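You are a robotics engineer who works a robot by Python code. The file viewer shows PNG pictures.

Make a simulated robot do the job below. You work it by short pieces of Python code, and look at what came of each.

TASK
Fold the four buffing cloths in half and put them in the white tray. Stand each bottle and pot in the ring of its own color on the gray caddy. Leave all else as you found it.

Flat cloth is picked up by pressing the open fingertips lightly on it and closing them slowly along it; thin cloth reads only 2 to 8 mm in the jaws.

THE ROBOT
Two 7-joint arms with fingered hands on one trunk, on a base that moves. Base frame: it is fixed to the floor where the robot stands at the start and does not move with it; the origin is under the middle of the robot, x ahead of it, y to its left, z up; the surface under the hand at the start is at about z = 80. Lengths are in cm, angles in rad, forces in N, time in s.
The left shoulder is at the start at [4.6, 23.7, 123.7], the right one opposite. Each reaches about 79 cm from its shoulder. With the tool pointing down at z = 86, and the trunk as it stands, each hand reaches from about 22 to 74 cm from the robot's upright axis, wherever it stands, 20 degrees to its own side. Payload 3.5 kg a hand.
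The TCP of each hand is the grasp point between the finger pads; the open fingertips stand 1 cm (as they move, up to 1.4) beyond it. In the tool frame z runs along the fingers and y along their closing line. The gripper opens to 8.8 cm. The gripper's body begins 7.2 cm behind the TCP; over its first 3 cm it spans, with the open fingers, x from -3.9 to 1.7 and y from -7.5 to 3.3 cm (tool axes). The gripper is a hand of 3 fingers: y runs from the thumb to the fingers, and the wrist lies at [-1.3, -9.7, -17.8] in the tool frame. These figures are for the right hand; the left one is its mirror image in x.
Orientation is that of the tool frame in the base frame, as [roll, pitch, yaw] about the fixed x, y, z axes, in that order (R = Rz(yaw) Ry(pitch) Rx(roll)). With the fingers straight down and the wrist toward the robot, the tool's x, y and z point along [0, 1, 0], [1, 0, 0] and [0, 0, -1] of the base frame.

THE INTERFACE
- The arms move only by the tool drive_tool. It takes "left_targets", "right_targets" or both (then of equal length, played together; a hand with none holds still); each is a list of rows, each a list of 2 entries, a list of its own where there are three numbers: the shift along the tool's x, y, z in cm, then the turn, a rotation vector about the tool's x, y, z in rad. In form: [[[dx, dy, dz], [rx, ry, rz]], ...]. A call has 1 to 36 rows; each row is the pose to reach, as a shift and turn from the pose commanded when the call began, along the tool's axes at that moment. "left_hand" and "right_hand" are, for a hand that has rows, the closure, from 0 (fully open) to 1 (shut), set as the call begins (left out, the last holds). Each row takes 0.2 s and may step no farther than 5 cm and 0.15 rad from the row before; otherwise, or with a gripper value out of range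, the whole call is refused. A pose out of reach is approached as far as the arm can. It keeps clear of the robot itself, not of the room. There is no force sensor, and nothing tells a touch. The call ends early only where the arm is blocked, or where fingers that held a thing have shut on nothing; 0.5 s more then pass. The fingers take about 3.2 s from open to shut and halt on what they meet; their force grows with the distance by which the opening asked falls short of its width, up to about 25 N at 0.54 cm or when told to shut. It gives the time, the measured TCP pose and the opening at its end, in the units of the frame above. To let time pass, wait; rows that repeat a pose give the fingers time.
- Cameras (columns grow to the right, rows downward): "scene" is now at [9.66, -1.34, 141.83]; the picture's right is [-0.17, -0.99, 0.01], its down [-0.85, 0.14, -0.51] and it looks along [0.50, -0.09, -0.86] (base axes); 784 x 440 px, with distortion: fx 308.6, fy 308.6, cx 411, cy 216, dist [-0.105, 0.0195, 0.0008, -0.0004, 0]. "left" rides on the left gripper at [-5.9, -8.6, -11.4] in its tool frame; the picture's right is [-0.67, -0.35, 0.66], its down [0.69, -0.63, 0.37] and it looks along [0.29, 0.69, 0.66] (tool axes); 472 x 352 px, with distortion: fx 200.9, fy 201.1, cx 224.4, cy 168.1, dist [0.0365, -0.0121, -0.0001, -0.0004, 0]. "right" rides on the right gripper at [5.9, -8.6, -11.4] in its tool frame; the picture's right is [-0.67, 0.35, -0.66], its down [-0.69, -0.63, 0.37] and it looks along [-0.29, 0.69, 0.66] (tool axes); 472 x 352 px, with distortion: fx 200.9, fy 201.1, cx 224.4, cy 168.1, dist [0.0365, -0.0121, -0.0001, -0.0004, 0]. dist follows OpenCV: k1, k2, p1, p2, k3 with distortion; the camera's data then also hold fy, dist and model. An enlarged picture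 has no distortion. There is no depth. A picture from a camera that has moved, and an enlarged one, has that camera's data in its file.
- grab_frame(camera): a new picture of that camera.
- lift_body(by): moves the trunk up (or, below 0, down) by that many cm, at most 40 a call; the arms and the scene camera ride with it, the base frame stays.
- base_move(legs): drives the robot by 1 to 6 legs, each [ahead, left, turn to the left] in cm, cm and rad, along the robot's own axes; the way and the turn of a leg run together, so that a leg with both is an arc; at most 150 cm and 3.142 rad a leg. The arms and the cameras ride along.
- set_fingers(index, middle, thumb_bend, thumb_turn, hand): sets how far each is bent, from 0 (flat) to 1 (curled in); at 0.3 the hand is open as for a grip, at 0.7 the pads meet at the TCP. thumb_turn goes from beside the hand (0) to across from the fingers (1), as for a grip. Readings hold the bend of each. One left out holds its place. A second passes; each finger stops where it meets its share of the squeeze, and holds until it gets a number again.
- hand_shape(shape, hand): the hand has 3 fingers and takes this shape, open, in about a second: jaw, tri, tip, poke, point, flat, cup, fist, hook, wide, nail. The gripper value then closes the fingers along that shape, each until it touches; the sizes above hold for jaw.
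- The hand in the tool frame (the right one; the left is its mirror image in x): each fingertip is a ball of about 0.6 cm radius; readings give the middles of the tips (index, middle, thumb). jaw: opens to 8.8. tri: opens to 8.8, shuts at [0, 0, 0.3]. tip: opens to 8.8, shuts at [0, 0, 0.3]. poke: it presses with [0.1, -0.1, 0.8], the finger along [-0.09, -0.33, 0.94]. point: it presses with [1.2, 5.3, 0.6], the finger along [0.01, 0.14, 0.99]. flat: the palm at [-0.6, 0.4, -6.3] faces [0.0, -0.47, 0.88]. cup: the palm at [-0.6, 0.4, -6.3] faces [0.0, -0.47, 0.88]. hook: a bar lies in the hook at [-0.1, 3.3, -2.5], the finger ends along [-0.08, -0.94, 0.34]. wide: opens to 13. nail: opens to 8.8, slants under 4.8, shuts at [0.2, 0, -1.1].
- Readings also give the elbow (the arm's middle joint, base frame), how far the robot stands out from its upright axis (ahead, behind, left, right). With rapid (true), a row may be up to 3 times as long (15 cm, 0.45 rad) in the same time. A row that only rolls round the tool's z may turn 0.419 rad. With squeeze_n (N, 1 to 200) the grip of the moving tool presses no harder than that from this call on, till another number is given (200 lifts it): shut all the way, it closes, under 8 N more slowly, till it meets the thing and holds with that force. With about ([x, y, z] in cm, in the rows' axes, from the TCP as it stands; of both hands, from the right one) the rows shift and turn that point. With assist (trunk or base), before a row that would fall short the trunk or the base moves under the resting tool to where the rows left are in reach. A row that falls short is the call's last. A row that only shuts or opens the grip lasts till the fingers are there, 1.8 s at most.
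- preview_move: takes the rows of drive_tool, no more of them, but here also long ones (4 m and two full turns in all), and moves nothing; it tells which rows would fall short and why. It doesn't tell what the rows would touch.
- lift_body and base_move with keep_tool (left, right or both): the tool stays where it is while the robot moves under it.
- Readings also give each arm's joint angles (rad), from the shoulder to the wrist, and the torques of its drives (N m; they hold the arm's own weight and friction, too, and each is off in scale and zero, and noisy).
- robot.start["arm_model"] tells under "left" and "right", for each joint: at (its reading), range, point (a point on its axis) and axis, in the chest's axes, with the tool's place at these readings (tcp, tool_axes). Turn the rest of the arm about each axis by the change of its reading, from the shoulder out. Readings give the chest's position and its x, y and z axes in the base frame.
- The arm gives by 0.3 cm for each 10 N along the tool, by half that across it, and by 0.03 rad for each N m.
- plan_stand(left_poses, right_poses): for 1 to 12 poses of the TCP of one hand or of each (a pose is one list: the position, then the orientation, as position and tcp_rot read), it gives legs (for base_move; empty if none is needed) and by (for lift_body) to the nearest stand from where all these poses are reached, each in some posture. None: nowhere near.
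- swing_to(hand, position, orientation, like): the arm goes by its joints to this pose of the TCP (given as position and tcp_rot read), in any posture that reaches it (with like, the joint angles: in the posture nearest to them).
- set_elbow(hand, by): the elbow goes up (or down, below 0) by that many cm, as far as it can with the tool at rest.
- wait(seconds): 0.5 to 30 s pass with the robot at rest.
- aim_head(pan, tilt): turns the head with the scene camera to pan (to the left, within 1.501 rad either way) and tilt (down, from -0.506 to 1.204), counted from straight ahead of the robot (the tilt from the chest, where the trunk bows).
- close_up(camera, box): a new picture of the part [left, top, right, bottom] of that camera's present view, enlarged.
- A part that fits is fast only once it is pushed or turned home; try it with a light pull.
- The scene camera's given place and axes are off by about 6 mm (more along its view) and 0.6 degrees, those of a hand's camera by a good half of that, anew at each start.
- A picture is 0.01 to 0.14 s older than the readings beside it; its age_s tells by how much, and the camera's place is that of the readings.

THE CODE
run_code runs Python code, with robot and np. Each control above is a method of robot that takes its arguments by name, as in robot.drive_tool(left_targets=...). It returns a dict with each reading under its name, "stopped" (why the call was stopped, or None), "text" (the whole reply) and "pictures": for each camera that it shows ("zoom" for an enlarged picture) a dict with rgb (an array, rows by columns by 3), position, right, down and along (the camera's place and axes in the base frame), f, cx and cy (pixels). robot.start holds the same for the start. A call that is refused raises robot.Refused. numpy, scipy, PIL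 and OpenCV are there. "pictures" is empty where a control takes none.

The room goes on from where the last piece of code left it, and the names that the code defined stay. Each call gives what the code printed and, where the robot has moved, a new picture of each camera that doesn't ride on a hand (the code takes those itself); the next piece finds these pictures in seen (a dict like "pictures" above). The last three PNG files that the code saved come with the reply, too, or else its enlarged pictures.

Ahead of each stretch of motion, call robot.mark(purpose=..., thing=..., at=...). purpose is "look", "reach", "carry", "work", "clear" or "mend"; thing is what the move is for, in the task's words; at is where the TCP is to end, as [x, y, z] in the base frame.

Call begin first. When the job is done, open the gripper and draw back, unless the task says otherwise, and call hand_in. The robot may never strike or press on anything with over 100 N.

Request:
begin()

```text
The code runs in /workdir/runs/start0.
time_s: 0.0
left_position: [53.22, 6.95, 107.86]
left_tcp_rot: [-3.138, 0.002, 1.569]
left_width: 8.77
left_shape: jaw
left_bend: [0.3, 0.3, 0.3, 0.97]
left_fingertips: [[-0.51, 4.92, 0.2], [0.88, 5.01, 0.38], [-0.01, -4.99, 0.1]]
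left_joint angles: [1.054, 0.415, -0.555, 1.766, 1.337, -2.323, 1.742]
left_joint torques: [9.05, 3.24, 4.86, 3.76, -0.12, -0.11, -0.13]
left_elbow: [31.2, 29.4, 110.5]
right_position: [35.79, -28.27, 99.56]
right_tcp_rot: [-3.14, -0.003, 1.573]
right_width: 8.76
right_shape: jaw
right_bend: [0.3, 0.3, 0.3, 0.97]
right_fingertips: [[0.5, 4.87, 0.21], [-0.97, 4.97, 0.35], [-0.02, -4.93, 0.12]]
right_joint angles: [0.122, 0.604, 0.066, 2.499, 1.363, -2.286, 1.304]
right_joint torques: [5.51, 5.74, 3.32, 2.46, -0.13, 0.15, 0.09]
right_elbow: [7.9, -41.1, 98.3]
trunk travel left (down, up): [-30.5, 15.0]
robot x, y, heading: [0.11, 0.04, 0.002]
stands out: [60.0, 23.0, 36.0, 48.0]
chest position: [-0.9, -0.09, 122.96]
chest axes: [[0.998, 0.0, -0.063], [0.0, 1.0, 0.0007], [0.063, -0.0007, 0.998]]
head pan, tilt: [-0.168, 0.974]
at 0 s; pictures: scene
```

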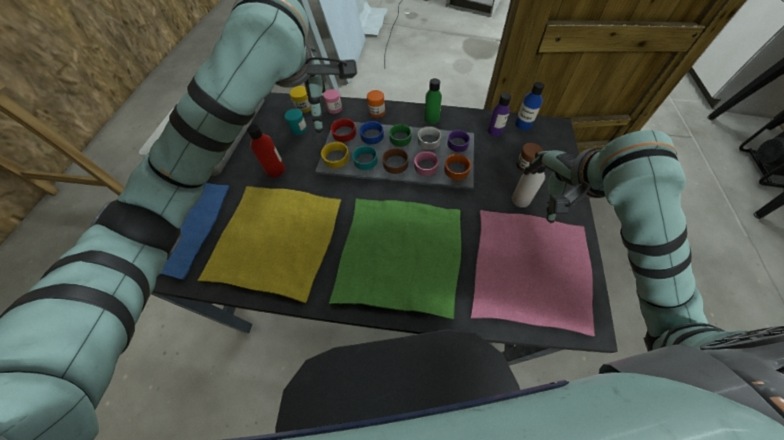

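```python
import numpy as np, cv2
from PIL import Image
s=robot.start
print(s.keys())
for k,v in s['pictures']['scene'].items():
    if k!='rgb': print(k,v)
print(s['arm_model'])
def save(p,name,scale=1):
    im=Image.fromarray(p['rgb'])
    if scale!=1: im=im.resize((int(im.width*scale),int(im.height*scale)),Image.LANCZOS)
    im.save(name)
r=robot.grab_frame(camera='left'); save(r['pictures']['left'],'l.png',2)
r=robot.grab_frame(camera='right'); save(r['pictures']['right'],'r.png',2)
r=robot.close_up(camera='scene',box=[230,60,590,220]); z=r['pictures']['zoom']; save(z,'z.png'); print({k:v for k,v in z.items() if k!='rgb'}, z['rgb'].shape)
```

```text
dict_keys(['stopped', 'text', 'time_s', 'left_position', 'left_tcp_rot', 'left_width', 'left_shape', 'left_bend', 'left_fingertips', 'left_joint angles', 'left_joint torques', 'left_elbow', 'right_position', 'right_tcp_rot', 'right_width', 'right_shape', 'right_bend', 'right_fingertips', 'right_joint angles', 'right_joint torques', 'right_elbow', 'trunk travel left (down, up)', 'robot x, y, heading', 'stands out', 'chest position', 'chest axes', 'head pan, tilt', 'pictures', 'arm_model'])
position [  9.66  -1.34 141.83]
right [-0.1658 -0.9861  0.0097]
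down [-0.8497  0.1379 -0.5089]
along [ 0.5005 -0.0927 -0.8607]
f 308.6
cx 411.0
cy 216.0
fy 308.6
dist [-0.105   0.0195  0.0008 -0.0004  0.    ]
model radial
age_s 0.12
{'left': {'at': [1.05435, 0.41469, -0.55536, 1.76697, 1.33727, -2.32321, 1.74166], 'range': [[-1.15192, 2.96706], [-0.40143, 2.56563], [-2.56563, 2.56563], [0.03491, 2.51327], [-2.86234, 2.86234], [-2.86234, 2.86234], [-3.00197, 3.00197]], 'point': [[3.73, 17.39, 0.09], [5.46, 23.83, 1.06], [13.27, 26.13, -2.86], [32.86, 29.43, -10.47], [38.26, 22.93, -5.93], [43.96, 8.44, 5.7], [47.53, 8.42, 1.52]], 'axis': [[0.0006, -0.9556, -0.2948], [0.492, -0.2564, 0.832], [-0.8648, -0.254, 0.4332], [-0.1742, -0.6573, -0.7333], [-0.2934, 0.7455, -0.5985], [-0.9735, 0.1478, -0.1744], [-0.6495, 0.0031, 0.7603]], 'slides': [False, False, False, False, False, False, False], 'tcp': [54.72, 7.11, -11.45], 'tool_axes': [[0.0012, 1.0, -0.003], [0.9981, -0.001, 0.0611], [0.0611, -0.0031, -0.9981]]}, 'right': {'at': [0.12165, 0.60353, 0.06685, 2.49931, 1.36328, -2.28568, 1.30446], 'range': [[-1.15192, 2.96706], [-0.40143, 2.56563], [-2.56563, 2.56563], [0.03491, 2.51327], [-2.86234, 2.86234], [-2.86234, 2.86234], [-3.00197, 3.00197]], 'point': [[3.73, -17.21, 0.12], [3.97, -23.94, 0.14], [5.03, -29.06, -7.23], [10.36, -41.05, -23.98], [17.4, -38.03, -18.2], [27.07, -29.44, -3.69], [30.65, -29.43, -7.87]], 'axis': [[-0.0007, -0.9551, 0.2962], [-0.9924, -0.0359, -0.118], [0.1175, -0.5661, -0.8159], [-0.1037, -0.8241, 0.5569], [0.4975, 0.4418, 0.7465], [0.9601, -0.2264, 0.1641], [0.6512, 0.0025, -0.7589]], 'slides': [False, False, False, False, False, False, False], 'tcp': [37.86, -28.12, -20.82], 'tool_axes': [[-0.0018, 1.0, 0.0017], [0.998, 0.0017, 0.0634], [0.0634, 0.0018, -0.998]]}}
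{'position': array([  9.66,  -1.34, 141.83]), 'right': array([-0.1658, -0.9861,  0.0097]), 'down': array([-0.8497,  0.1379, -0.5089]), 'along': array([ 0.5005, -0.0927, -0.8607]), 'f': 629.5, 'cx': 393.8, 'cy': 387.6, 'age_s': 0.12} (443, 784, 3)
at 0 s; pictures: l.png, r.png, z.png
```

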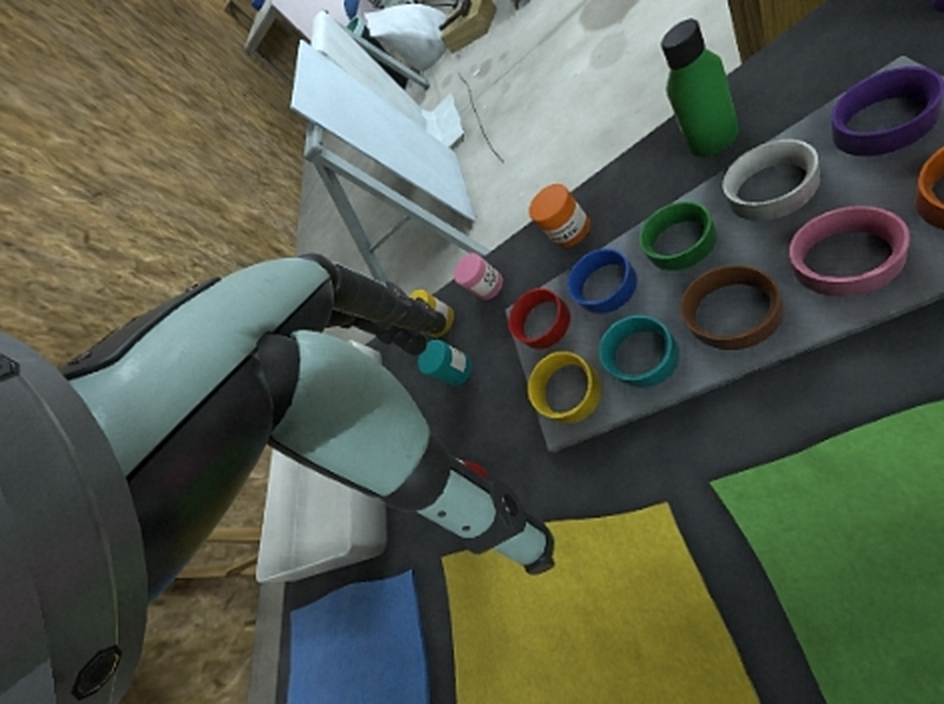

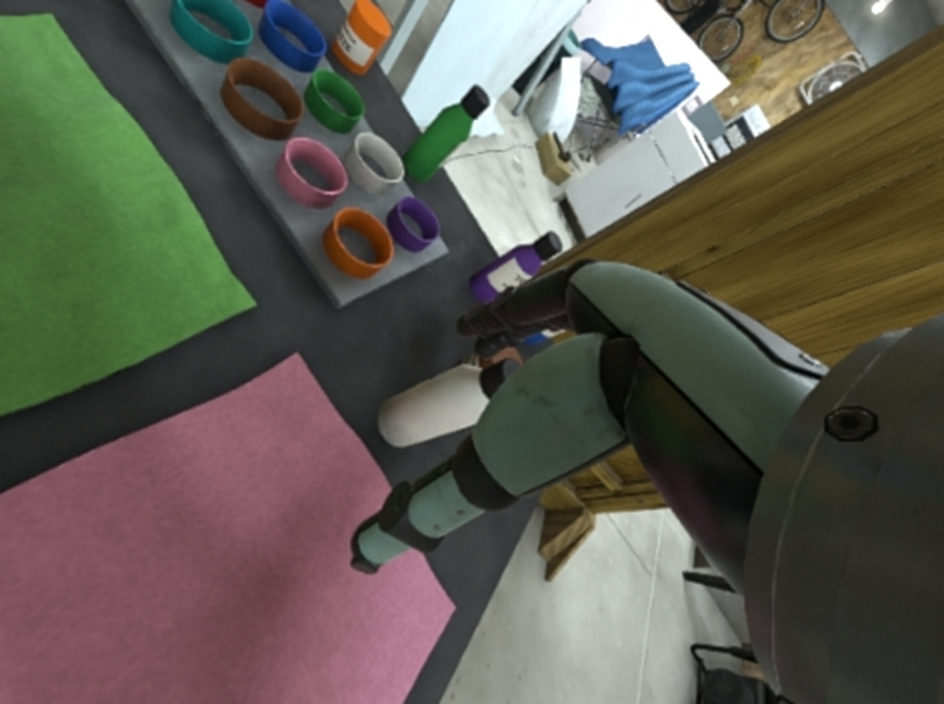

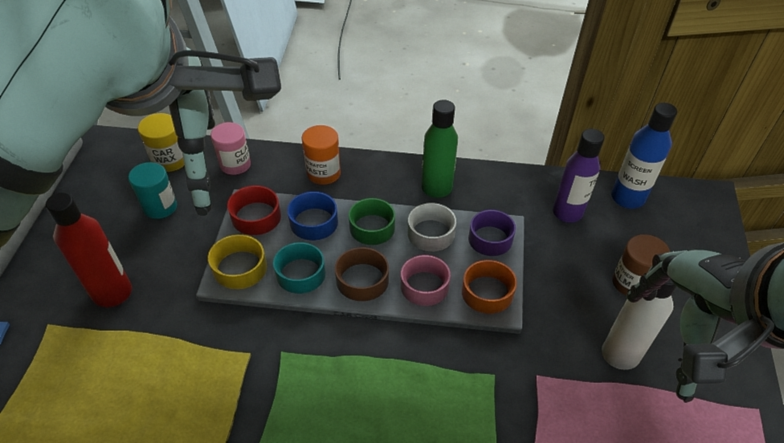

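```python
from scipy.spatial.transform import Rotation as Ro
def cam(p):
    d={k:v for k,v in p.items()}
    d['fy']=p.get('fy',p['f']); d['dist']=np.array(p.get('dist',np.zeros(5)),float)
    d['R']=np.array([p['right'],p['down'],p['along']],float)
    d['K']=np.array([[p['f'],0,p['cx']],[0,d['fy'],p['cy']],[0,0,1.]])
    d['position']=np.array(p['position'],float)
    return d
def ray(p,uv):
    c=cam(p); uv=np.array(uv,float).reshape(-1,1,2)
    n=cv2.undistortPointsIter(uv,c['K'],c['dist'],None,None,(cv2.TERM_CRITERIA_COUNT|cv2.TERM_CRITERIA_EPS,50,1e-9)).reshape(-1,2)
    d=np.c_[n,np.ones(len(n))]@c['R']
    return c['position'],d/np.linalg.norm(d,axis=1)[:,None]
def bp(p,uv,z=80.):
    o,d=ray(p,uv); t=(z-o[2])/d[:,2]
    out=o+d*t[:,None]
    return out[0] if np.ndim(uv)==1 else out
def proj(p,X):
    c=cam(p); X=np.array(X,float); one=X.ndim==1
    q=(X.reshape(-1,3)-c['position'])@c['R'].T
    x=q[:,0]/q[:,2]; y=q[:,1]/q[:,2]; k1,k2,p1,p2,k3=c['dist']
    r2=x*x+y*y; f=1+k1*r2+k2*r2**2+k3*r2**3
    xd=x*f+2*p1*x*y+p2*(r2+2*x*x); yd=y*f+p1*(r2+2*y*y)+2*p2*x*y
    uv=np.c_[c['K'][0,0]*xd+c['cx'],c['fy']*yd+c['cy']]
    uv[(q[:,2]<=0)|(r2>4.5)]=-1000
    return uv[0] if one else uv
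def tri(pairs):
    A=np.zeros((3,3));b=np.zeros(3);L=[]
    for p,uv in pairs:
        o,d=ray(p,uv);d=d[0];M=np.eye(3)-np.outer(d,d);A+=M;b+=M@o;L.append((o,M))
    X=np.linalg.solve(A,b)
    return X,[float(np.linalg.norm(M@(X-o))) for o,M in L]
def topdown(p,name,x0=15,x1=85,y0=-55,y1=65,z=80.,s=10,grid=5):
    xs=np.arange(x1,x0,-1/s); ys=np.arange(y1,y0,-1/s)
    Y,X=np.meshgrid(ys,xs)
    uv=proj(p,np.c_[X.ravel(),Y.ravel(),np.full(X.size,z)]).astype(np.float32)
    im=cv2.remap(p['rgb'],uv[:,0].reshape(X.shape),uv[:,1].reshape(X.shape),cv2.INTER_CUBIC)
    raw=im.copy()
    if grid:
        ov=im.copy()
        for x in np.arange(np.ceil(x0/grid)*grid,x1,grid):
            r=int(round((x1-x)*s)); cv2.line(ov,(0,r),(im.shape[1],r),(255,255,255),1)
        for y in np.arange(np.ceil(y0/grid)*grid,y1,grid):
            c=int(round((y1-y)*s)); cv2.line(ov,(c,0),(c,im.shape[0]),(255,255,255),1)
        im=cv2.addWeighted(ov,0.25,im,0.75,0)
        for x in np.arange(np.ceil(x0/grid)*grid,x1,grid):
            cv2.putText(im,'%g'%x,(2,int((x1-x)*s)-2),0,0.4,(0,255,255),1)
        for y in np.arange(np.ceil(y0/grid)*grid,y1,grid):
            cv2.putText(im,'%g'%y,(int((y1-y)*s)+2,12),0,0.4,(0,255,255),1)
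    if name: Image.fromarray(im).save(name)
    return raw
S0=robot.grab_frame(camera='scene')['pictures']['scene']
L0=robot.grab_frame(camera='left')['pictures']['left']
R0=robot.grab_frame(camera='right')['pictures']['right']
topdown(S0,'a.png');topdown(L0,'b.png');topdown(R0,'c.png')
```

```text
at 0 s; pictures: a.png, b.png, c.png
```

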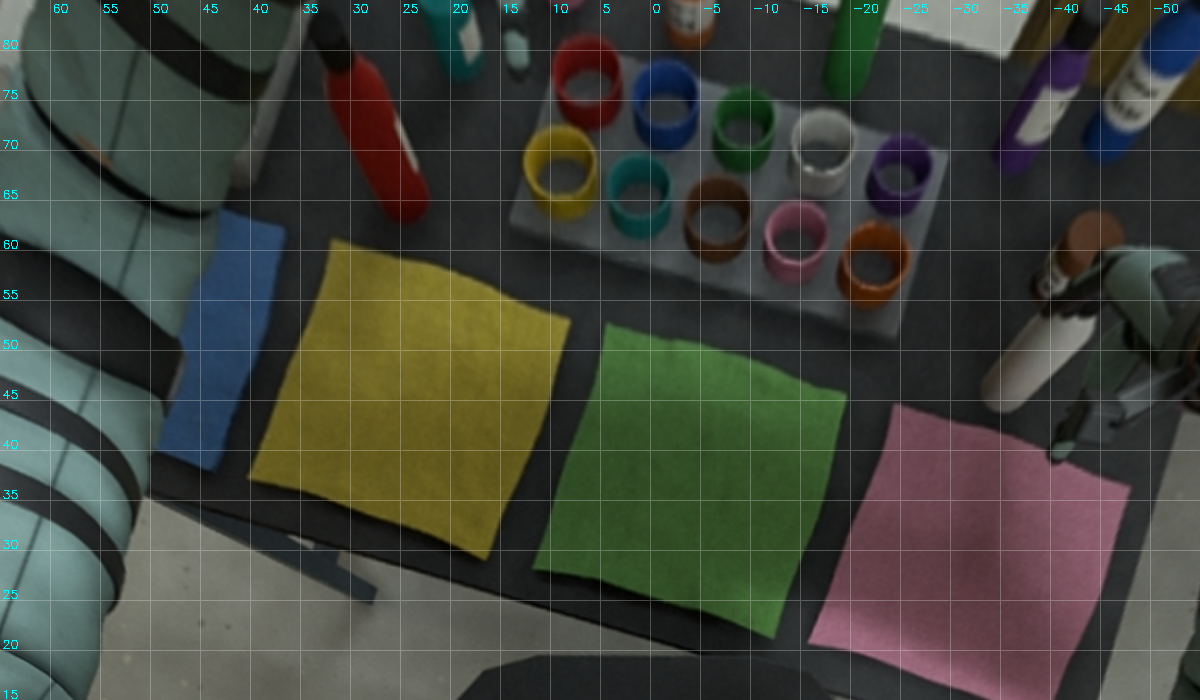

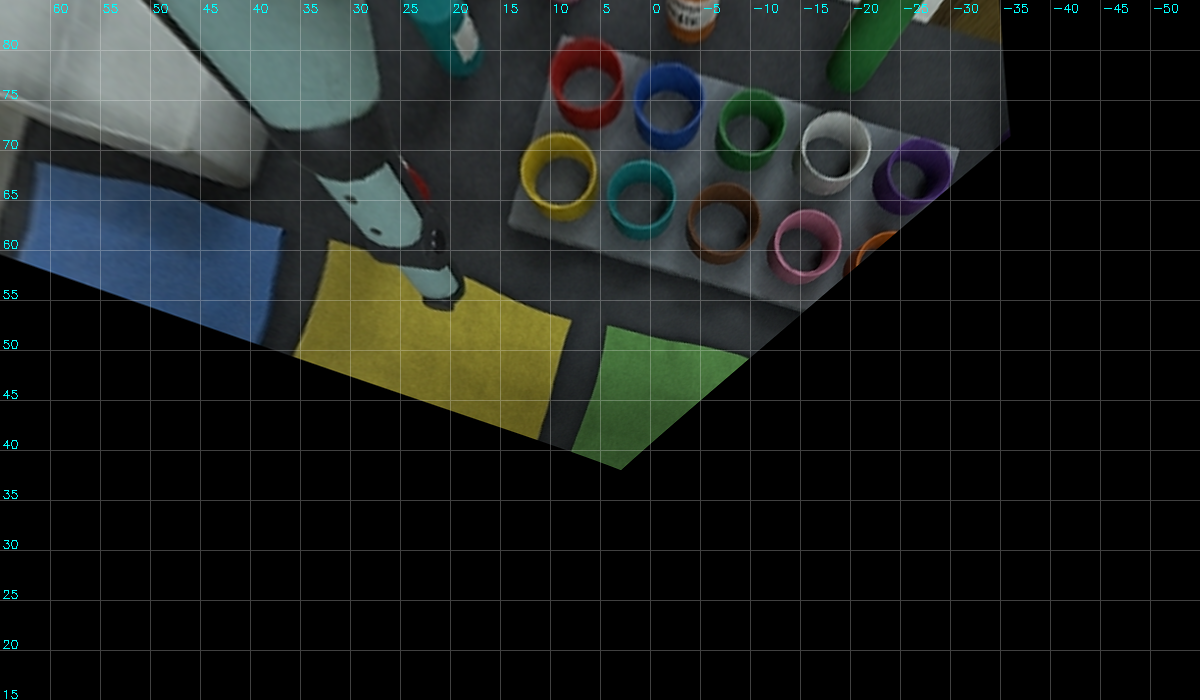

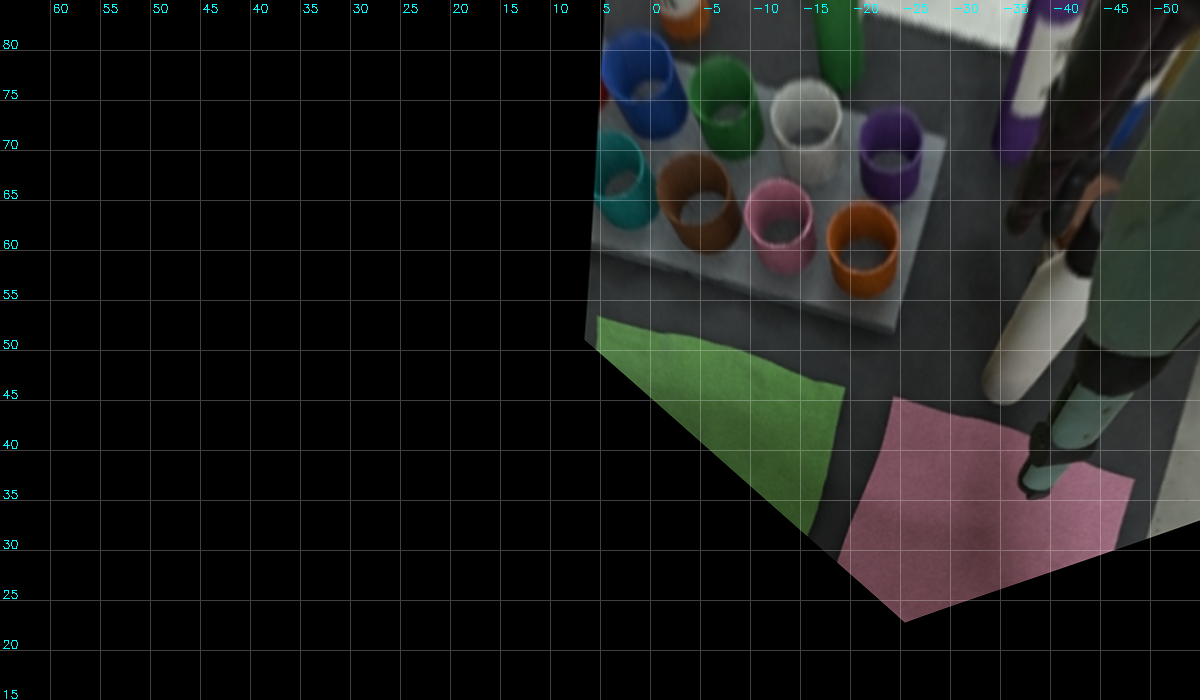

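```python
r=robot.close_up(camera='left',box=[100,150,260,320]); ZL=r['pictures']['zoom']; save(ZL,'a.png')
r=robot.close_up(camera='scene',box=[100,60,300,220]); ZS=r['pictures']['zoom']; save(ZS,'b.png')
r=robot.close_up(camera='scene',box=[130,260,640,440]); ZB=r['pictures']['zoom']; save(ZB,'c.png')
print(bp(S0,[250,330],0),bp(S0,[510,360],0),bp(S0,[616,351],80),bp(S0,[155,292],80),bp(S0,[572,118],80),bp(S0,[268,94],80))
```

```text
[44.84888879 65.05100692  0.        ] [ 14.23716262 -46.80079617   0.        ] [  8.82545632 -42.66097055  80.        ] [35.72278367 49.66426085 80.        ] [ 71.93510031 -62.06928769  80.        ] [97.38269063 29.39632334 80.        ]
at 0 s; pictures: a.png, b.png, c.png
```

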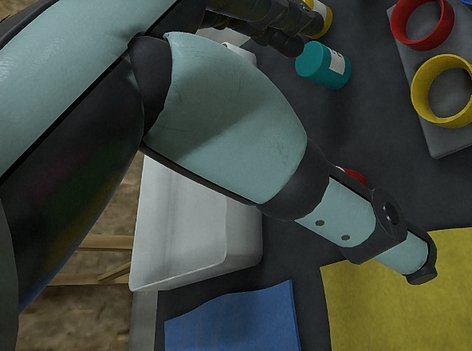

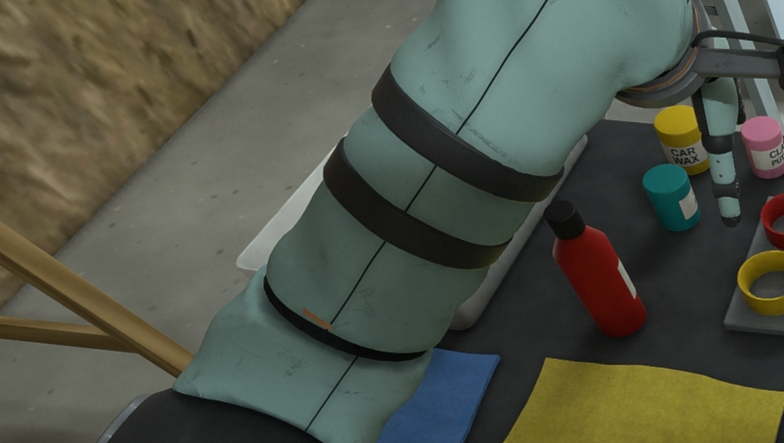

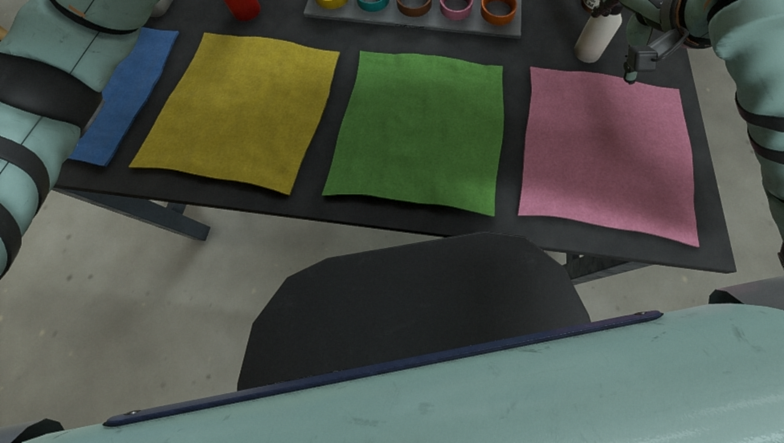

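```python
print(tri([(ZL,[131,288]),(ZS,[237,266])]))
print(tri([(ZL,[257,55]),(ZS,[588,138])]))
robot.mark(purpose='look',thing='white tray and the floor to the left',at=[53.2,7,107.9])
r=robot.aim_head(pan=1.05,tilt=0.85)
S1=r['pictures']['scene']; print(r['text'])
```

```text
(array([72.81127724, 59.95385647, 85.44741898]), [0.04053772506052705, 0.04053772506052211])
(array([94.00185836, 29.98686845, 80.43365745]), [0.058807590430239975, 0.05880759043021731])
Traceback (most recent call last):
  File "code4", line 6, in <module>
    S1=r['pictures']['scene']; print(r['text'])
       ~~~~~~~~~~~~~^^^^^^^^^
KeyError: 'scene'
at 2 s; pictures: scene
```

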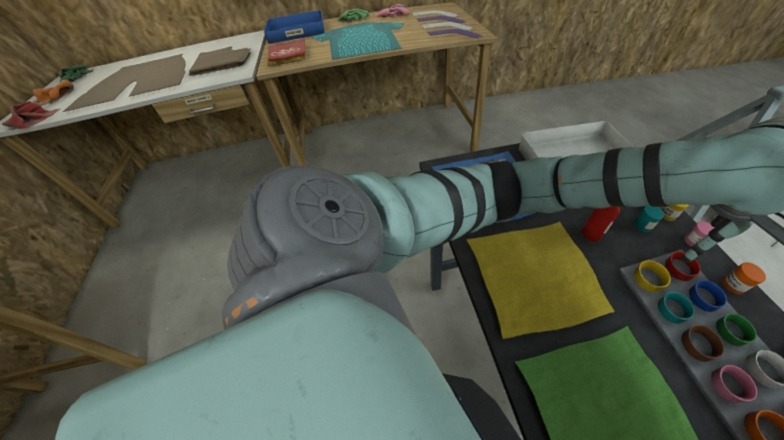

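```python
S1=seen['scene']; print({k:v for k,v in S1.items() if k!='rgb'})
print(r['text'])
a=bp(S0,[616,351],80); b=bp(S0,[155,292],80); d=(b-a)[:2]; TH=-np.arctan2(d[0],d[1]); print('TH',TH)
def T(X):
    X=np.array(X,float); c,s=np.cos(TH),np.sin(TH); o=X.copy(); o[...,0]=c*X[...,0]+s*X[...,1]; o[...,1]=-s*X[...,0]+c*X[...,1]; return o
def B(X):
    X=np.array(X,float); c,s=np.cos(TH),np.sin(TH); o=X.copy(); o[...,0]=c*X[...,0]-s*X[...,1]; o[...,1]=s*X[...,0]+c*X[...,1]; return o
np.set_printoptions(precision=2,suppress=True,linewidth=150)
for n,uv,z in [('deskleg',[473,153],0),('desk corner',[496,40],80),('desk corner2',[257,80],80),('tableleg',[436,289],0),('table corner',[420,163],80),('tray nl',[521,134],85.5),('tray fl',[606,121],85.5),('behind leg',[145,362],0)]:
    print(n,T(bp(S1,uv,z)))
print(T(a),T(b),T(bp(S0,[572,118],80)),T(bp(S0,[268,94],80)))
r=robot.close_up(camera='scene',box=[480,90,680,250]); Z1=r['pictures']['zoom']; save(Z1,'a.png')
r=robot.close_up(camera='scene',box=[400,240,640,440]); Z2=r['pictures']['zoom']; save(Z2,'b.png')
```

```text
{'position': array([  6.45,   7.03, 143.01]), 'right': array([ 0.8664, -0.4963, -0.055 ]), 'down': array([-0.4138, -0.652 , -0.6353]), 'along': array([ 0.2794,  0.5733, -0.7703]), 'f': 308.6, 'cx': 411.0, 'cy': 216.0, 'fy': 308.6, 'dist': array([-0.105 ,  0.0195,  0.0008, -0.0004,  0.    ]), 'model': 'radial', 'age_s': 0.137}
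time_s: 1.8
left_position: [53.2, 6.95, 107.84]
left_tcp_rot: [-3.136, 0.002, 1.569]
left_width: 8.77
left_shape: jaw
left_bend: [0.3, 0.3, 0.3, 0.97]
left_fingertips: [[-0.51, 4.92, 0.2], [0.88, 5.01, 0.38], [-0.01, -4.99, 0.1]]
left_joint angles: [1.054, 0.414, -0.557, 1.766, 1.339, -2.325, 1.744]
left_joint torques: [9.23, 3.38, 5.0, 3.8, -0.11, -0.12, -0.13]
left_elbow: [31.2, 29.3, 110.5]
right_position: [35.8, -28.24, 99.53]
right_tcp_rot: [-3.138, -0.003, 1.573]
right_width: 8.77
right_shape: jaw
right_bend: [0.3, 0.3, 0.3, 0.97]
right_fingertips: [[0.5, 4.87, 0.21], [-0.97, 4.97, 0.35], [-0.02, -4.93, 0.12]]
right_joint angles: [0.122, 0.604, 0.066, 2.499, 1.363, -2.285, 1.306]
right_joint torques: [5.2, 5.69, 3.1, 2.44, -0.13, 0.13, 0.09]
right_elbow: [7.9, -41.1, 98.3]
trunk travel left (down, up): [-30.5, 15.0]
robot x, y, heading: [0.11, 0.04, 0.002]
stands out: [60.0, 23.0, 36.0, 48.0]
chest position: [-0.9, -0.09, 122.96]
chest axes: [[0.998, 0.0, -0.063], [0.0, 1.0, 0.0007], [0.063, -0.0007, 0.998]]
head pan, tilt: [1.051, 0.85]
TH -0.2834859824583386
deskleg [ 80.96 169.9    0.  ]
desk corner [ 84.06 163.89  80.  ]
desk corner2 [-38.11 162.65  80.  ]
tableleg [25.21 75.42  0.  ]
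table corner [20.72 79.85 80.  ]
tray nl [52.64 77.9  85.5 ]
tray fl [83.35 76.94 85.5 ]
behind leg [-122.27   71.85    0.  ]
[ 20.41 -38.49  80.  ] [20.41 57.67 80.  ] [ 86.42 -39.47  80.  ] [85.27 55.46 80.  ]
at 2 s; pictures: a.png, b.png
```

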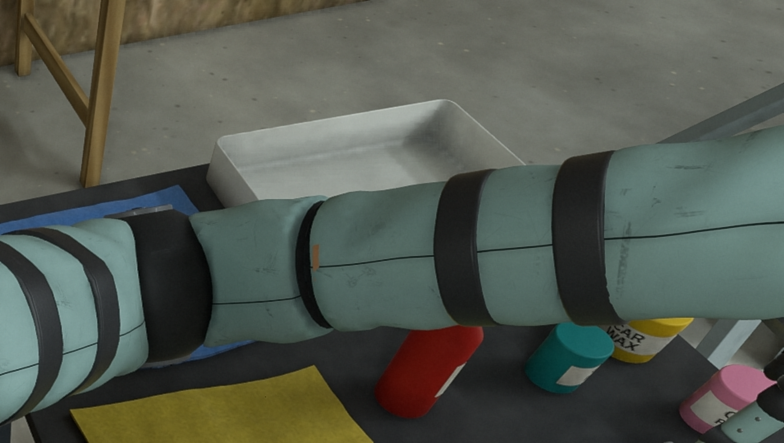

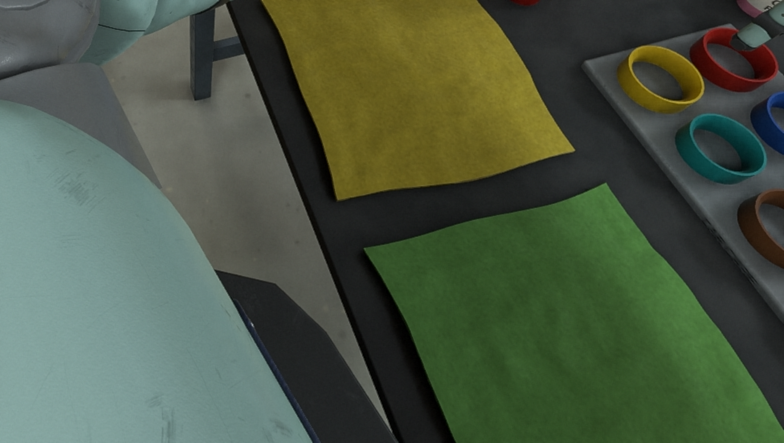

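```python
for uv in [[440,372],[420,330],[395,280]]: print('floor',bp(S1,uv,0))
for uv in [[280,400],[330,352]]: print('floor0',bp(S0,uv,0))
print('dark corner',tri([(ZB,[330,258]),(Z2,[325,330])]),tri([(ZB,[287,277]),(Z2,[276,284])]),tri([(ZB,[253,323]),(Z2,[276,284])]),tri([(ZB,[287,277]),(Z2,[325,330])]))
def Rdown(yaw):
    # tool y along world heading yaw, z down
    y=np.array([np.cos(yaw),np.sin(yaw),0]); z=np.array([0,0,-1.]); return np.c_[np.cross(y,z),y,z]
def rpy(R): return Ro.from_matrix(R).as_euler('xyz')
def pose(Xt,yaw_t): return [float(v) for v in B(Xt)]+[float(v) for v in rpy(Rdown(yaw_t+TH))]
try:
    r=robot.plan_stand(left_poses=[pose([78,61,82],-np.pi/2),pose([78,73,95],-np.pi/2)],right_poses=[pose([57,61,82],-np.pi/2),pose([57,73,95],-np.pi/2)]); print(r['text'])
except Exception as e: print(e)
try:
    r=robot.plan_stand(left_poses=[pose([81,30,86],0)]); print(r['text'])
except Exception as e: print(e)
def tdT(p,name,u0=15,u1=90,v0=-45,v1=85,z=80.,s=9,grid=5):
    us=np.arange(u1,u0,-1/s); vs=np.arange(v1,v0,-1/s)
    V,U=np.meshgrid(vs,us)
    uv=proj(p,B(np.c_[U.ravel(),V.ravel(),np.full(U.size,z)])).astype(np.float32)
    im=cv2.remap(p['rgb'],uv[:,0].reshape(U.shape),uv[:,1].reshape(U.shape),cv2.INTER_CUBIC)
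    raw=im.copy()
    if grid:
        ov=im.copy()
        for x in np.arange(np.ceil(u0/grid)*grid,u1,grid):
            r=int(round((u1-x)*s)); cv2.line(ov,(0,r),(im.shape[1],r),(255,255,255),1)
        for y in np.arange(np.ceil(v0/grid)*grid,v1,grid):
            c=int(round((v1-y)*s)); cv2.line(ov,(c,0),(c,im.shape[0]),(255,255,255),1)
        im=cv2.addWeighted(ov,0.25,im,0.75,0)
        for x in np.arange(np.ceil(u0/grid)*grid,u1,grid):
            cv2.putText(im,'%g'%x,(2,int((u1-x)*s)-2),0,0.4,(0,255,255),1)
        for y in np.arange(np.ceil(v0/grid)*grid,v1,grid):
            cv2.putText(im,'%g'%y,(int((v1-y)*s)+2,12),0,0.4,(0,255,255),1)
    if name: Image.fromarray(im).save(name)
    return raw
tdT(S0,'a.png'); tdT(S1,'b.png');
```

```text
floor [25.63 31.18  0.  ]
floor [27.71 51.56  0.  ]
floor [29.99 80.68  0.  ]
floor0 [14.39 50.89  0.  ]
floor0 [30.49 29.2   0.  ]
dark corner (array([17.2 ,  7.98, 95.05]), [0.1870908104516825, 0.18709081045167217]) (array([15.76, 11.68, 97.05]), [0.07727638065411198, 0.07727638065411287]) (array([ 12.12,   9.81, 111.84]), [0.7755438529541898, 0.7755438529541955]) (array([ 13.86,   7.72, 110.55]), [0.013432796367037734, 0.013432796367034242])
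legs: [[82.5, 90.0, 0.0], [0.0, 0.0, -1.571]]
by: 0.0
legs: [[15.0, 7.5, 0.0], [0.0, 0.0, -0.262]]
by: -20.0
at 2 s; pictures: scene, a.png, b.png
```

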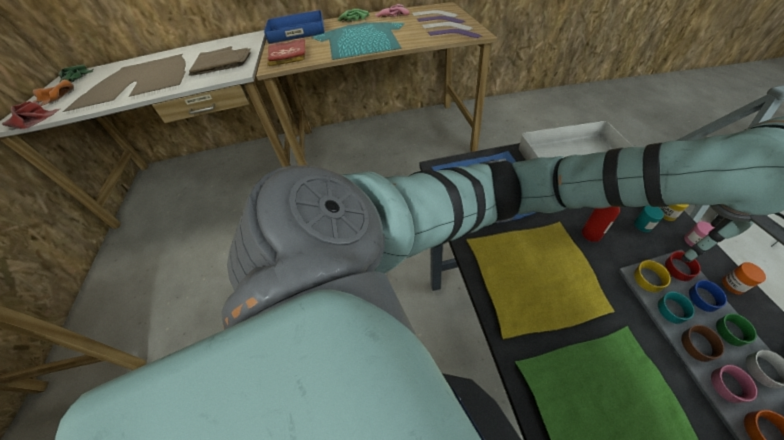

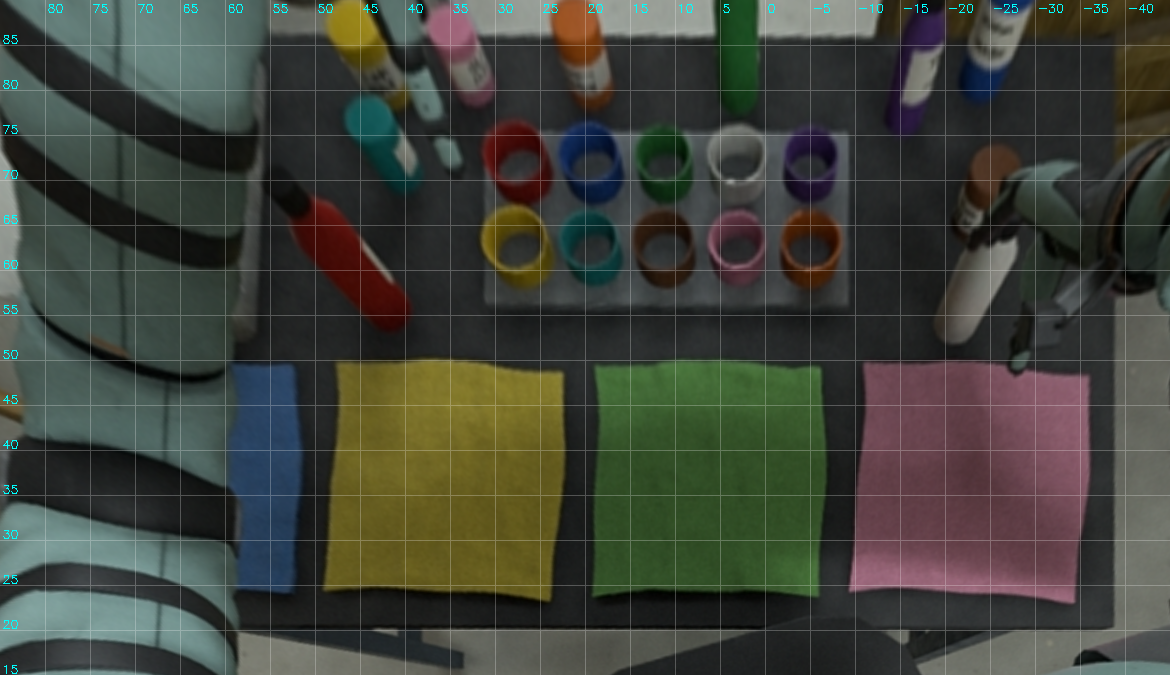

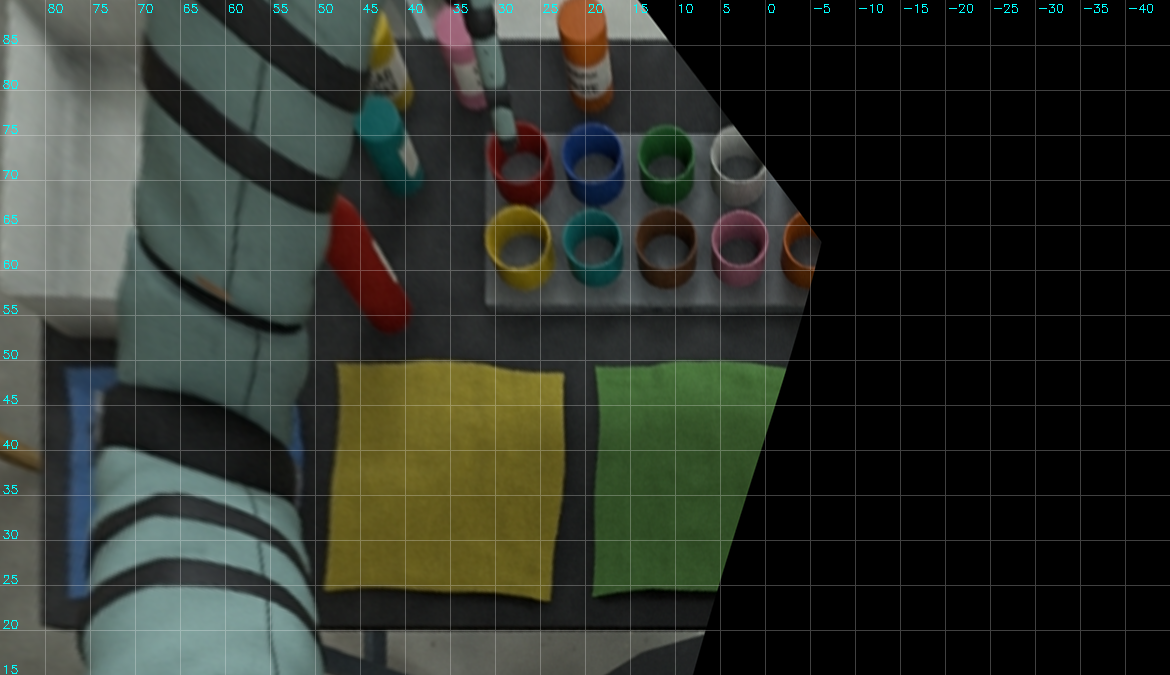

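```python
from scipy.optimize import least_squares
from scipy.spatial.transform import Slerp
AM=robot.start['arm_model']
def fk(h,q):
    m=AM[h]; R=np.eye(3); t=np.zeros(3); pts=[]
    for i in range(7):
        ax=np.array(m['axis'][i]); ax=ax/np.linalg.norm(ax); p=np.array(m['point'][i])
        pts.append(R@p+t)
        Ri=Ro.from_rotvec(ax*(q[i]-m['at'][i])).as_matrix(); ti=p-Ri@p
        t=R@ti+t; R=R@Ri
    return R@np.array(m['tcp'])+t, R@np.array(m['tool_axes']).T, np.array(pts)
def ik(h,p,R,q0,w=0.02):
    lo,hi=np.array(AM[h]['range']).T
    q0=np.clip(q0,lo+0.031,hi-0.031)
    def f(q):
        a,b,_=fk(h,q); return np.r_[a-p,20*Ro.from_matrix(R.T@b).as_rotvec(),w*(q-q0)]
    s=least_squares(f,q0,bounds=(lo+0.03,hi-0.03)); e=f(s.x)
    return s.x,np.linalg.norm(e[:3]),np.linalg.norm(e[3:6])/20
CH0=np.array([-1.0,-0.1,122.96]); CA0=np.array(robot.start['chest axes']).T
def ikb(h,p,R,q0,dz=0):
    # p,R in the robot's own frame
    return ik(h,CA0.T@(np.array(p,float)-CH0-[0,0,dz]),CA0.T@R,np.array(q0))
def Rt(yaw=0,tilt=0,roll=0):
    # tilt>0: fingers point forward (along heading); roll about heading
    R=Rdown(yaw); return R@Ro.from_rotvec([-tilt,0,0]).as_matrix()@Ro.from_rotvec([0,roll,0]).as_matrix()
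print(Rt(0,0.3)[:,2])
for h,sg in (('left',1),('right',-1)):
    for x,z,t in [(45,81,0),(45,103,0),(40,93,0),(50,82,-0.45),(50,86,-0.45)]:
        q,e,er=ikb(h,[x,sg*10.5,z],Rt(0,t),AM[h]['at']); print(h,x,z,t,q,round(e,2),round(er,3),(CA0@fk(h,q)[2][3]+CH0))
# table height from cloth corners
def corner(p,guess,win=3):
    g=cv2.cvtColor(p['rgb'],cv2.COLOR_RGB2HSV)[...,2]
    uv=proj(p,B(guess)).astype(np.float32).reshape(1,1,2)
    return cv2.cornerSubPix(g,uv,(win,win),(-1,-1),(3,40,0.01)).ravel()
for n,g,ps in [('y far right',[48.7,22.4,80],[S0,S1,L0]),('y far left',[49.7,47.6,80],[S0,S1,L0]),('g far left',[49.3,18.8,80],[S0,S1,L0,R0]),('g far right',[49.2,-6.1,80],[S0,R0]),('p far left',[49.6,-11,80],[S0,R0]),('p far right',[48.3,-36,80],[S0,R0])]:
    X,e=tri([(p,corner(p,g,4)) for p in ps]); print(n,T(X),np.round(e,2))
```

```text
[ 0.3   0.   -0.96]
left 45 81 0 [ 0.6   0.57 -1.    1.78  0.61 -1.53  1.64] 0.0 0.0 [ 20.71  36.38 101.27]
left 45 103 0 [ 0.81  0.54 -0.61  2.13  1.38 -2.43  1.93] 0.0 0.0 [ 26.39  34.6  105.8 ]
left 40 93 0 [ 0.58  0.58 -0.8   2.21  0.97 -2.13  1.84] 0.0 0.0 [ 20.34  37.01 101.36]
left 50 82 -0.45 [ 0.8   0.34 -0.7   1.25  1.14 -1.77  1.27] 0.0 0.0 [ 26.11  29.09 103.14]
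left 50 86 -0.45 [ 0.81  0.36 -0.65  1.35  1.23 -1.93  1.35] 0.0 0.0 [ 26.57  29.54 103.78]
right 45 81 0 [ 0.36  0.33 -0.65  1.76  0.45 -1.56  1.27] 0.0 0.0 [ 14.49 -31.33  95.72]
right 45 103 0 [ 0.62  0.11 -0.3   2.12  1.14 -2.69  1.62] 0.0 0.0 [ 21.8  -24.27  98.72]
right 40 93 0 [ 0.36  0.29 -0.56  2.19  0.78 -2.21  1.49] 0.0 0.0 [ 14.61 -30.38  95.53]
right 50 82 -0.45 [ 0.7   0.17 -0.41  1.24  0.93 -1.9   1.13] 0.0 0.0 [ 23.75 -25.33 100.3 ]
right 50 86 -0.45 [ 0.72  0.17 -0.37  1.34  1.02 -2.08  1.23] 0.0 0.0 [ 24.29 -25.36 100.77]
y far right [48.7  22.45 79.86] [0.07 0.06 0.01]
y far left [49.57 47.47 80.31] [0.08 0.08 0.1 ]
g far left [49.29 18.87 80.04] [0.12 0.06 0.11 0.08]
g far right [49.14 -6.05 80.71] [0.33 0.33]
p far left [ 49.81 -10.95  79.8 ] [0.09 0.09]
p far right [ 48.23 -35.9   80.1 ] [0.02 0.02]
at 2 s; pictures: none, as the robot has not moved
```

```python
ST={'r':None}; CMD={}
def meas(h,r=None):
    r=r or ST['r']; return np.array(r[h+'_position'],float),Ro.from_euler('xyz',r[h+'_tcp_rot']).as_matrix()
def upd(r,sync=()):
    ST['r']=r
    for h in sync: CMD[h]=meas(h)
    if r.get('stopped'): print('STOPPED',r['stopped'])
    return r
RZ=Ro.from_euler('z',TH).as_matrix()
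def stand():
    x,y,hd=ST['r']['robot x, y, heading']; p=T([x,y,0]); return np.array([p[0],p[1],hd-TH])
def leg(a,b):
    d=np.array(b[:2])-np.array(a[:2]); c,s=np.cos(a[2]),np.sin(a[2]); d=np.array([c*d[0]+s*d[1],-s*d[0]+c*d[1]]); t=b[2]-a[2]
    if abs(t)>1e-4:
        V=np.array([[np.sin(t)/t,-(1-np.cos(t))/t],[(1-np.cos(t))/t,np.sin(t)/t]]); d=np.linalg.solve(V,d)
    return [float(d[0]),float(d[1]),float(t)]
def drive(*stands,**kw):
    a=stand(); legs=[]
    for b in stands: legs.append(leg(a,b)); a=np.array(b,float)
    t0=ST['r']['time_s']
    r=upd(robot.base_move(legs=legs,**kw),('left','right')); print('legs',np.round(legs,2).tolist(),'stand',stand(),'took',round(r['time_s']-t0,1)); return r
def tp(h):
    p,R=meas(h); return T(p),RZ.T@R
def cp(h):
    p,R=CMD[h]; return T(p),RZ.T@R
def status(hs=('left','right')):
    r=ST['r']
    for h in hs:
        p,R=tp(h); c,Rc=cp(h)
        print(h,'pos',p,'err',p-c,'rot err',np.round(Ro.from_matrix(R@Rc.T).as_rotvec(),3).tolist(),'w',r[h+'_width'],'tips',r[h+'_fingertips'],'q',r[h+'_joint angles'],'tau',r[h+'_joint torques'],'elbow',T(r[h+'_elbow']))
def rows_for(h,poses):
    p0,R0_=CMD[h]; out=[]
    for p,R in poses:
        out.append([[float(v) for v in R0_.T@(B(p)-p0)],[float(v) for v in Ro.from_matrix(R0_.T@RZ@R).as_rotvec()]])
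    return out
def play(left=None,right=None,lh=None,rh=None,preview=False,**kw):
    a={}
    if left is not None: a['left_targets']=rows_for('left',left)
    if right is not None: a['right_targets']=rows_for('right',right)
    if preview:
        r=robot.preview_move(**a); print(r['text']); return r
    if lh is not None: a['left_hand']=float(lh)
    if rh is not None: a['right_hand']=float(rh)
    r=robot.drive_tool(**a,**kw); upd(r)
    for h,ps in (('left',left),('right',right)):
        if ps is not None:
            CMD[h]=(B(ps[-1][0]),RZ@ps[-1][1])
            if r.get('stopped') or np.linalg.norm(meas(h)[0]-CMD[h][0])>1.5:
                print('off target',h,T(meas(h)[0]),ps[-1][0]); CMD[h]=meas(h)
    return r
def dense(way,rad=4.):
    # way: list of (p,R); rounded corners; returns dense positions, rotations, and weighted arc length
    P=[np.array(w[0],float) for w in way]; Rs=Ro.from_matrix([w[1] for w in way])
    seg=[max(np.linalg.norm(P[i+1]-P[i]),33*(Rs[i+1]*Rs[i].inv()).magnitude(),1e-3) for i in range(len(P)-1)]
    S=np.r_[0,np.cumsum(seg)]; sl=Slerp(S,Rs); P=np.array(P)
    s=np.linspace(0,S[-1],400); X=np.array([np.interp(s,S,P[:,k]) for k in range(3)]).T
    rr=np.broadcast_to(rad,(max(len(P)-2,1),))
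    for i in range(1,len(P)-1):
        d=min(rr[i-1],seg[i-1]*0.5,seg[i]*0.5)
        if d<=0: continue
        m=(s>S[i]-d)&(s<S[i]+d); t=((s[m]-S[i]+d)/(2*d))[:,None]
        a=P[i]+(P[i-1]-P[i])*d/seg[i-1]; b=P[i]+(P[i+1]-P[i])*d/seg[i]
        X[m]=(1-t)**2*a+2*t*(1-t)*P[i]+t**2*b
    return s,X,sl
def prof(n,a=0.25,b=0.3):
    t=(np.arange(200)+.5)/200; v=np.minimum(1,np.minimum(t/a+0.1,(1-t)/b+0.08)); c=np.r_[0,np.cumsum(v)]; c/=c[-1]
    return np.interp(np.arange(1,n+1)/n,np.linspace(0,1,201),c)
def nrows(way,step=3.8,a=0.25,b=0.3):
    L=dense(way)[0][-1]; n=2
    while np.diff(np.r_[0,prof(n,a,b)]).max()*L>step: n+=1
    return n
def path(h,way,n=None,step=3.8,rad=4.,a=0.25,b=0.3):
    way=[cp(h)]+list(way); s,X,sl=dense(way,rad); n=n or nrows(way,step,a,b)
    ss=np.clip(prof(n,a,b)*s[-1],0,s[-1]); Rm=sl(ss).as_matrix()
    return [(np.array([np.interp(x,s,X[:,k]) for k in range(3)]),Rm[i]) for i,x in enumerate(ss)]
def go(left=None,right=None,step=3.8,rad=4.,nmin=2,a=0.25,b=0.3,**kw):
    n=max([nrows([cp(h)]+list(w),step,a,b) for h,w in (('left',left),('right',right)) if w is not None]+[nmin])
    return play(path('left',left,n,rad=rad,a=a,b=b) if left is not None else None,path('right',right,n,rad=rad,a=a,b=b) if right is not None else None,**kw)
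def mark(purpose,thing,at): robot.mark(purpose=purpose,thing=thing,at=[round(float(v),1) for v in B(at)])
def grab(c): return robot.grab_frame(camera=c)['pictures'][c]
def zoom(c,box): return robot.close_up(camera=c,box=[int(v) for v in box])['pictures']['zoom']
print('chair',T(bp(S0,[755,215],0)))
mark('reach','pink buffing cloth',[37,-22.5,81])
upd(robot.aim_head(pan=0,tilt=0.97),('left','right'))
drive([-8,-22.5,0]); status(); print(ST['r']['stands out'])
S2=grab('scene'); tdT(S2,'a.png')
```

```text
chair [ 120.08 -200.84    0.  ]
legs [[-11.26, -21.26, -0.29]] stand [ -7.97 -22.4   -0.01] took 2.3
left pos [ 44.96 -15.76 107.92] err [0. 0. 0.] rot err [0.0, 0.0, 0.0] w 8.77 tips [[-0.51, 4.92, 0.2], [0.88, 5.01, 0.38], [-0.01, -4.99, 0.1]] q [1.054, 0.414, -0.557, 1.766, 1.339, -2.327, 1.744] tau [9.06, 3.12, 5.07, 3.55, -0.21, -0.1, -0.14] elbow [ 23.21   6.86 110.5 ]
right pos [ 27.4  -50.91  99.55] err [0. 0. 0.] rot err [0.0, 0.0, 0.0] w 8.77 tips [[0.5, 4.87, 0.21], [-0.97, 4.97, 0.35], [-0.02, -4.93, 0.12]] q [0.12, 0.606, 0.068, 2.499, 1.367, -2.286, 1.306] tau [5.96, 5.28, 2.77, 2.18, -0.17, 0.19, 0.02] elbow [ -0.44 -63.56  98.4 ]
[60.0, 25.0, 36.0, 49.0]
at 6 s; pictures: scene, a.png
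```

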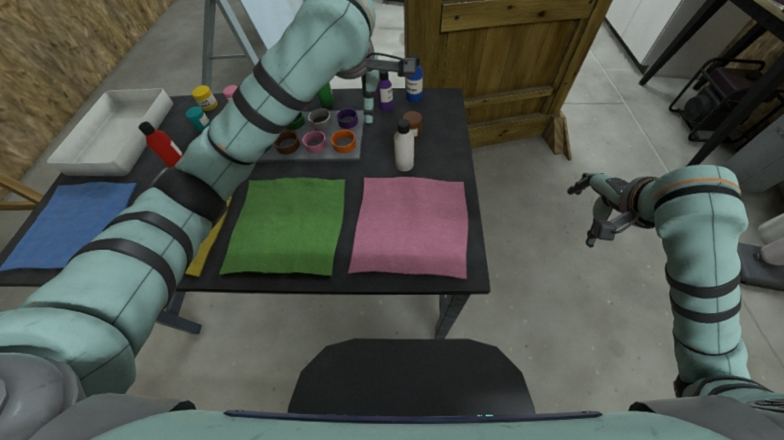

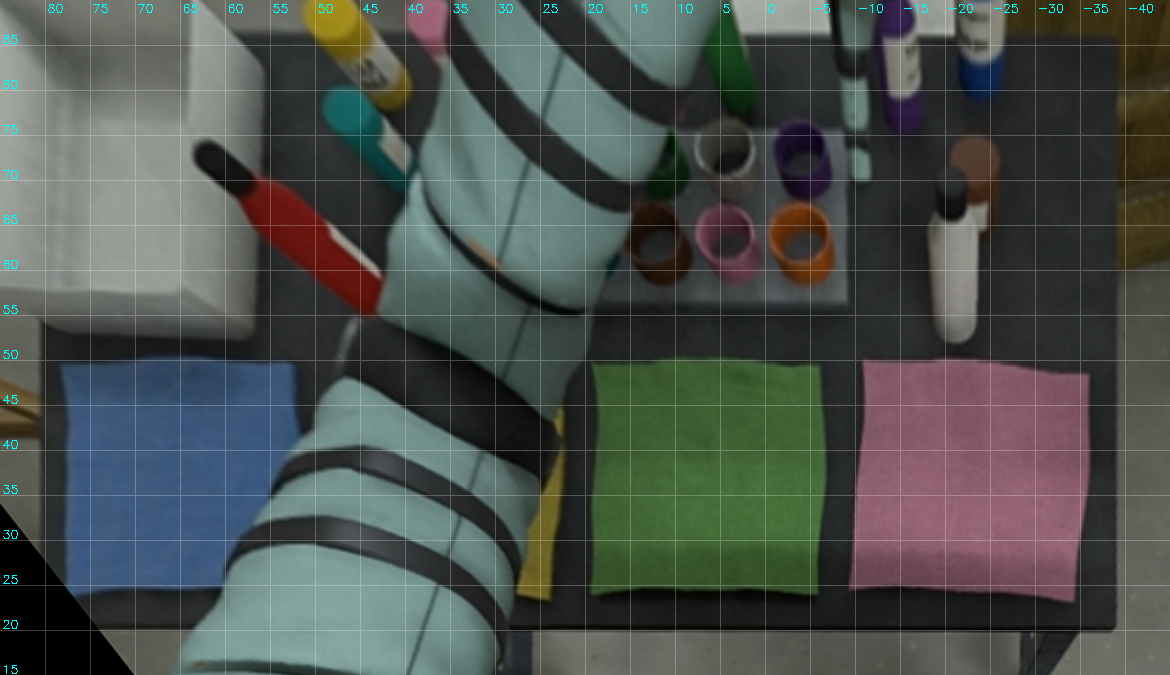

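```python
ZT=zoom('scene',[30,70,200,190]); save(ZT,'a.png')
ZP=zoom('scene',[330,160,490,290]); save(ZP,'b.png')
def cloth_corners(p,g):
    return np.array([T(bp(p,corner(p,[a,b,80.1],w),80.1)) for a,b,w in g])
PK=cloth_corners(ZP,[(49.8,-10.9,8),(48.4,-35.9,8),(23.2,-34.3,8),(24.7,-9.3,8)]); print(PK)
tdT(ZT,'c.png',u0=45,u1=90,v0=45,v1=90,z=85.5,s=16)
```

```text
[[ 49.81 -10.95  80.1 ]
 [ 48.33 -35.98  80.1 ]
 [ 23.05 -34.35  80.1 ]
 [ 24.4   -9.34  80.1 ]]
at 6 s; pictures: a.png, b.png, c.png
```

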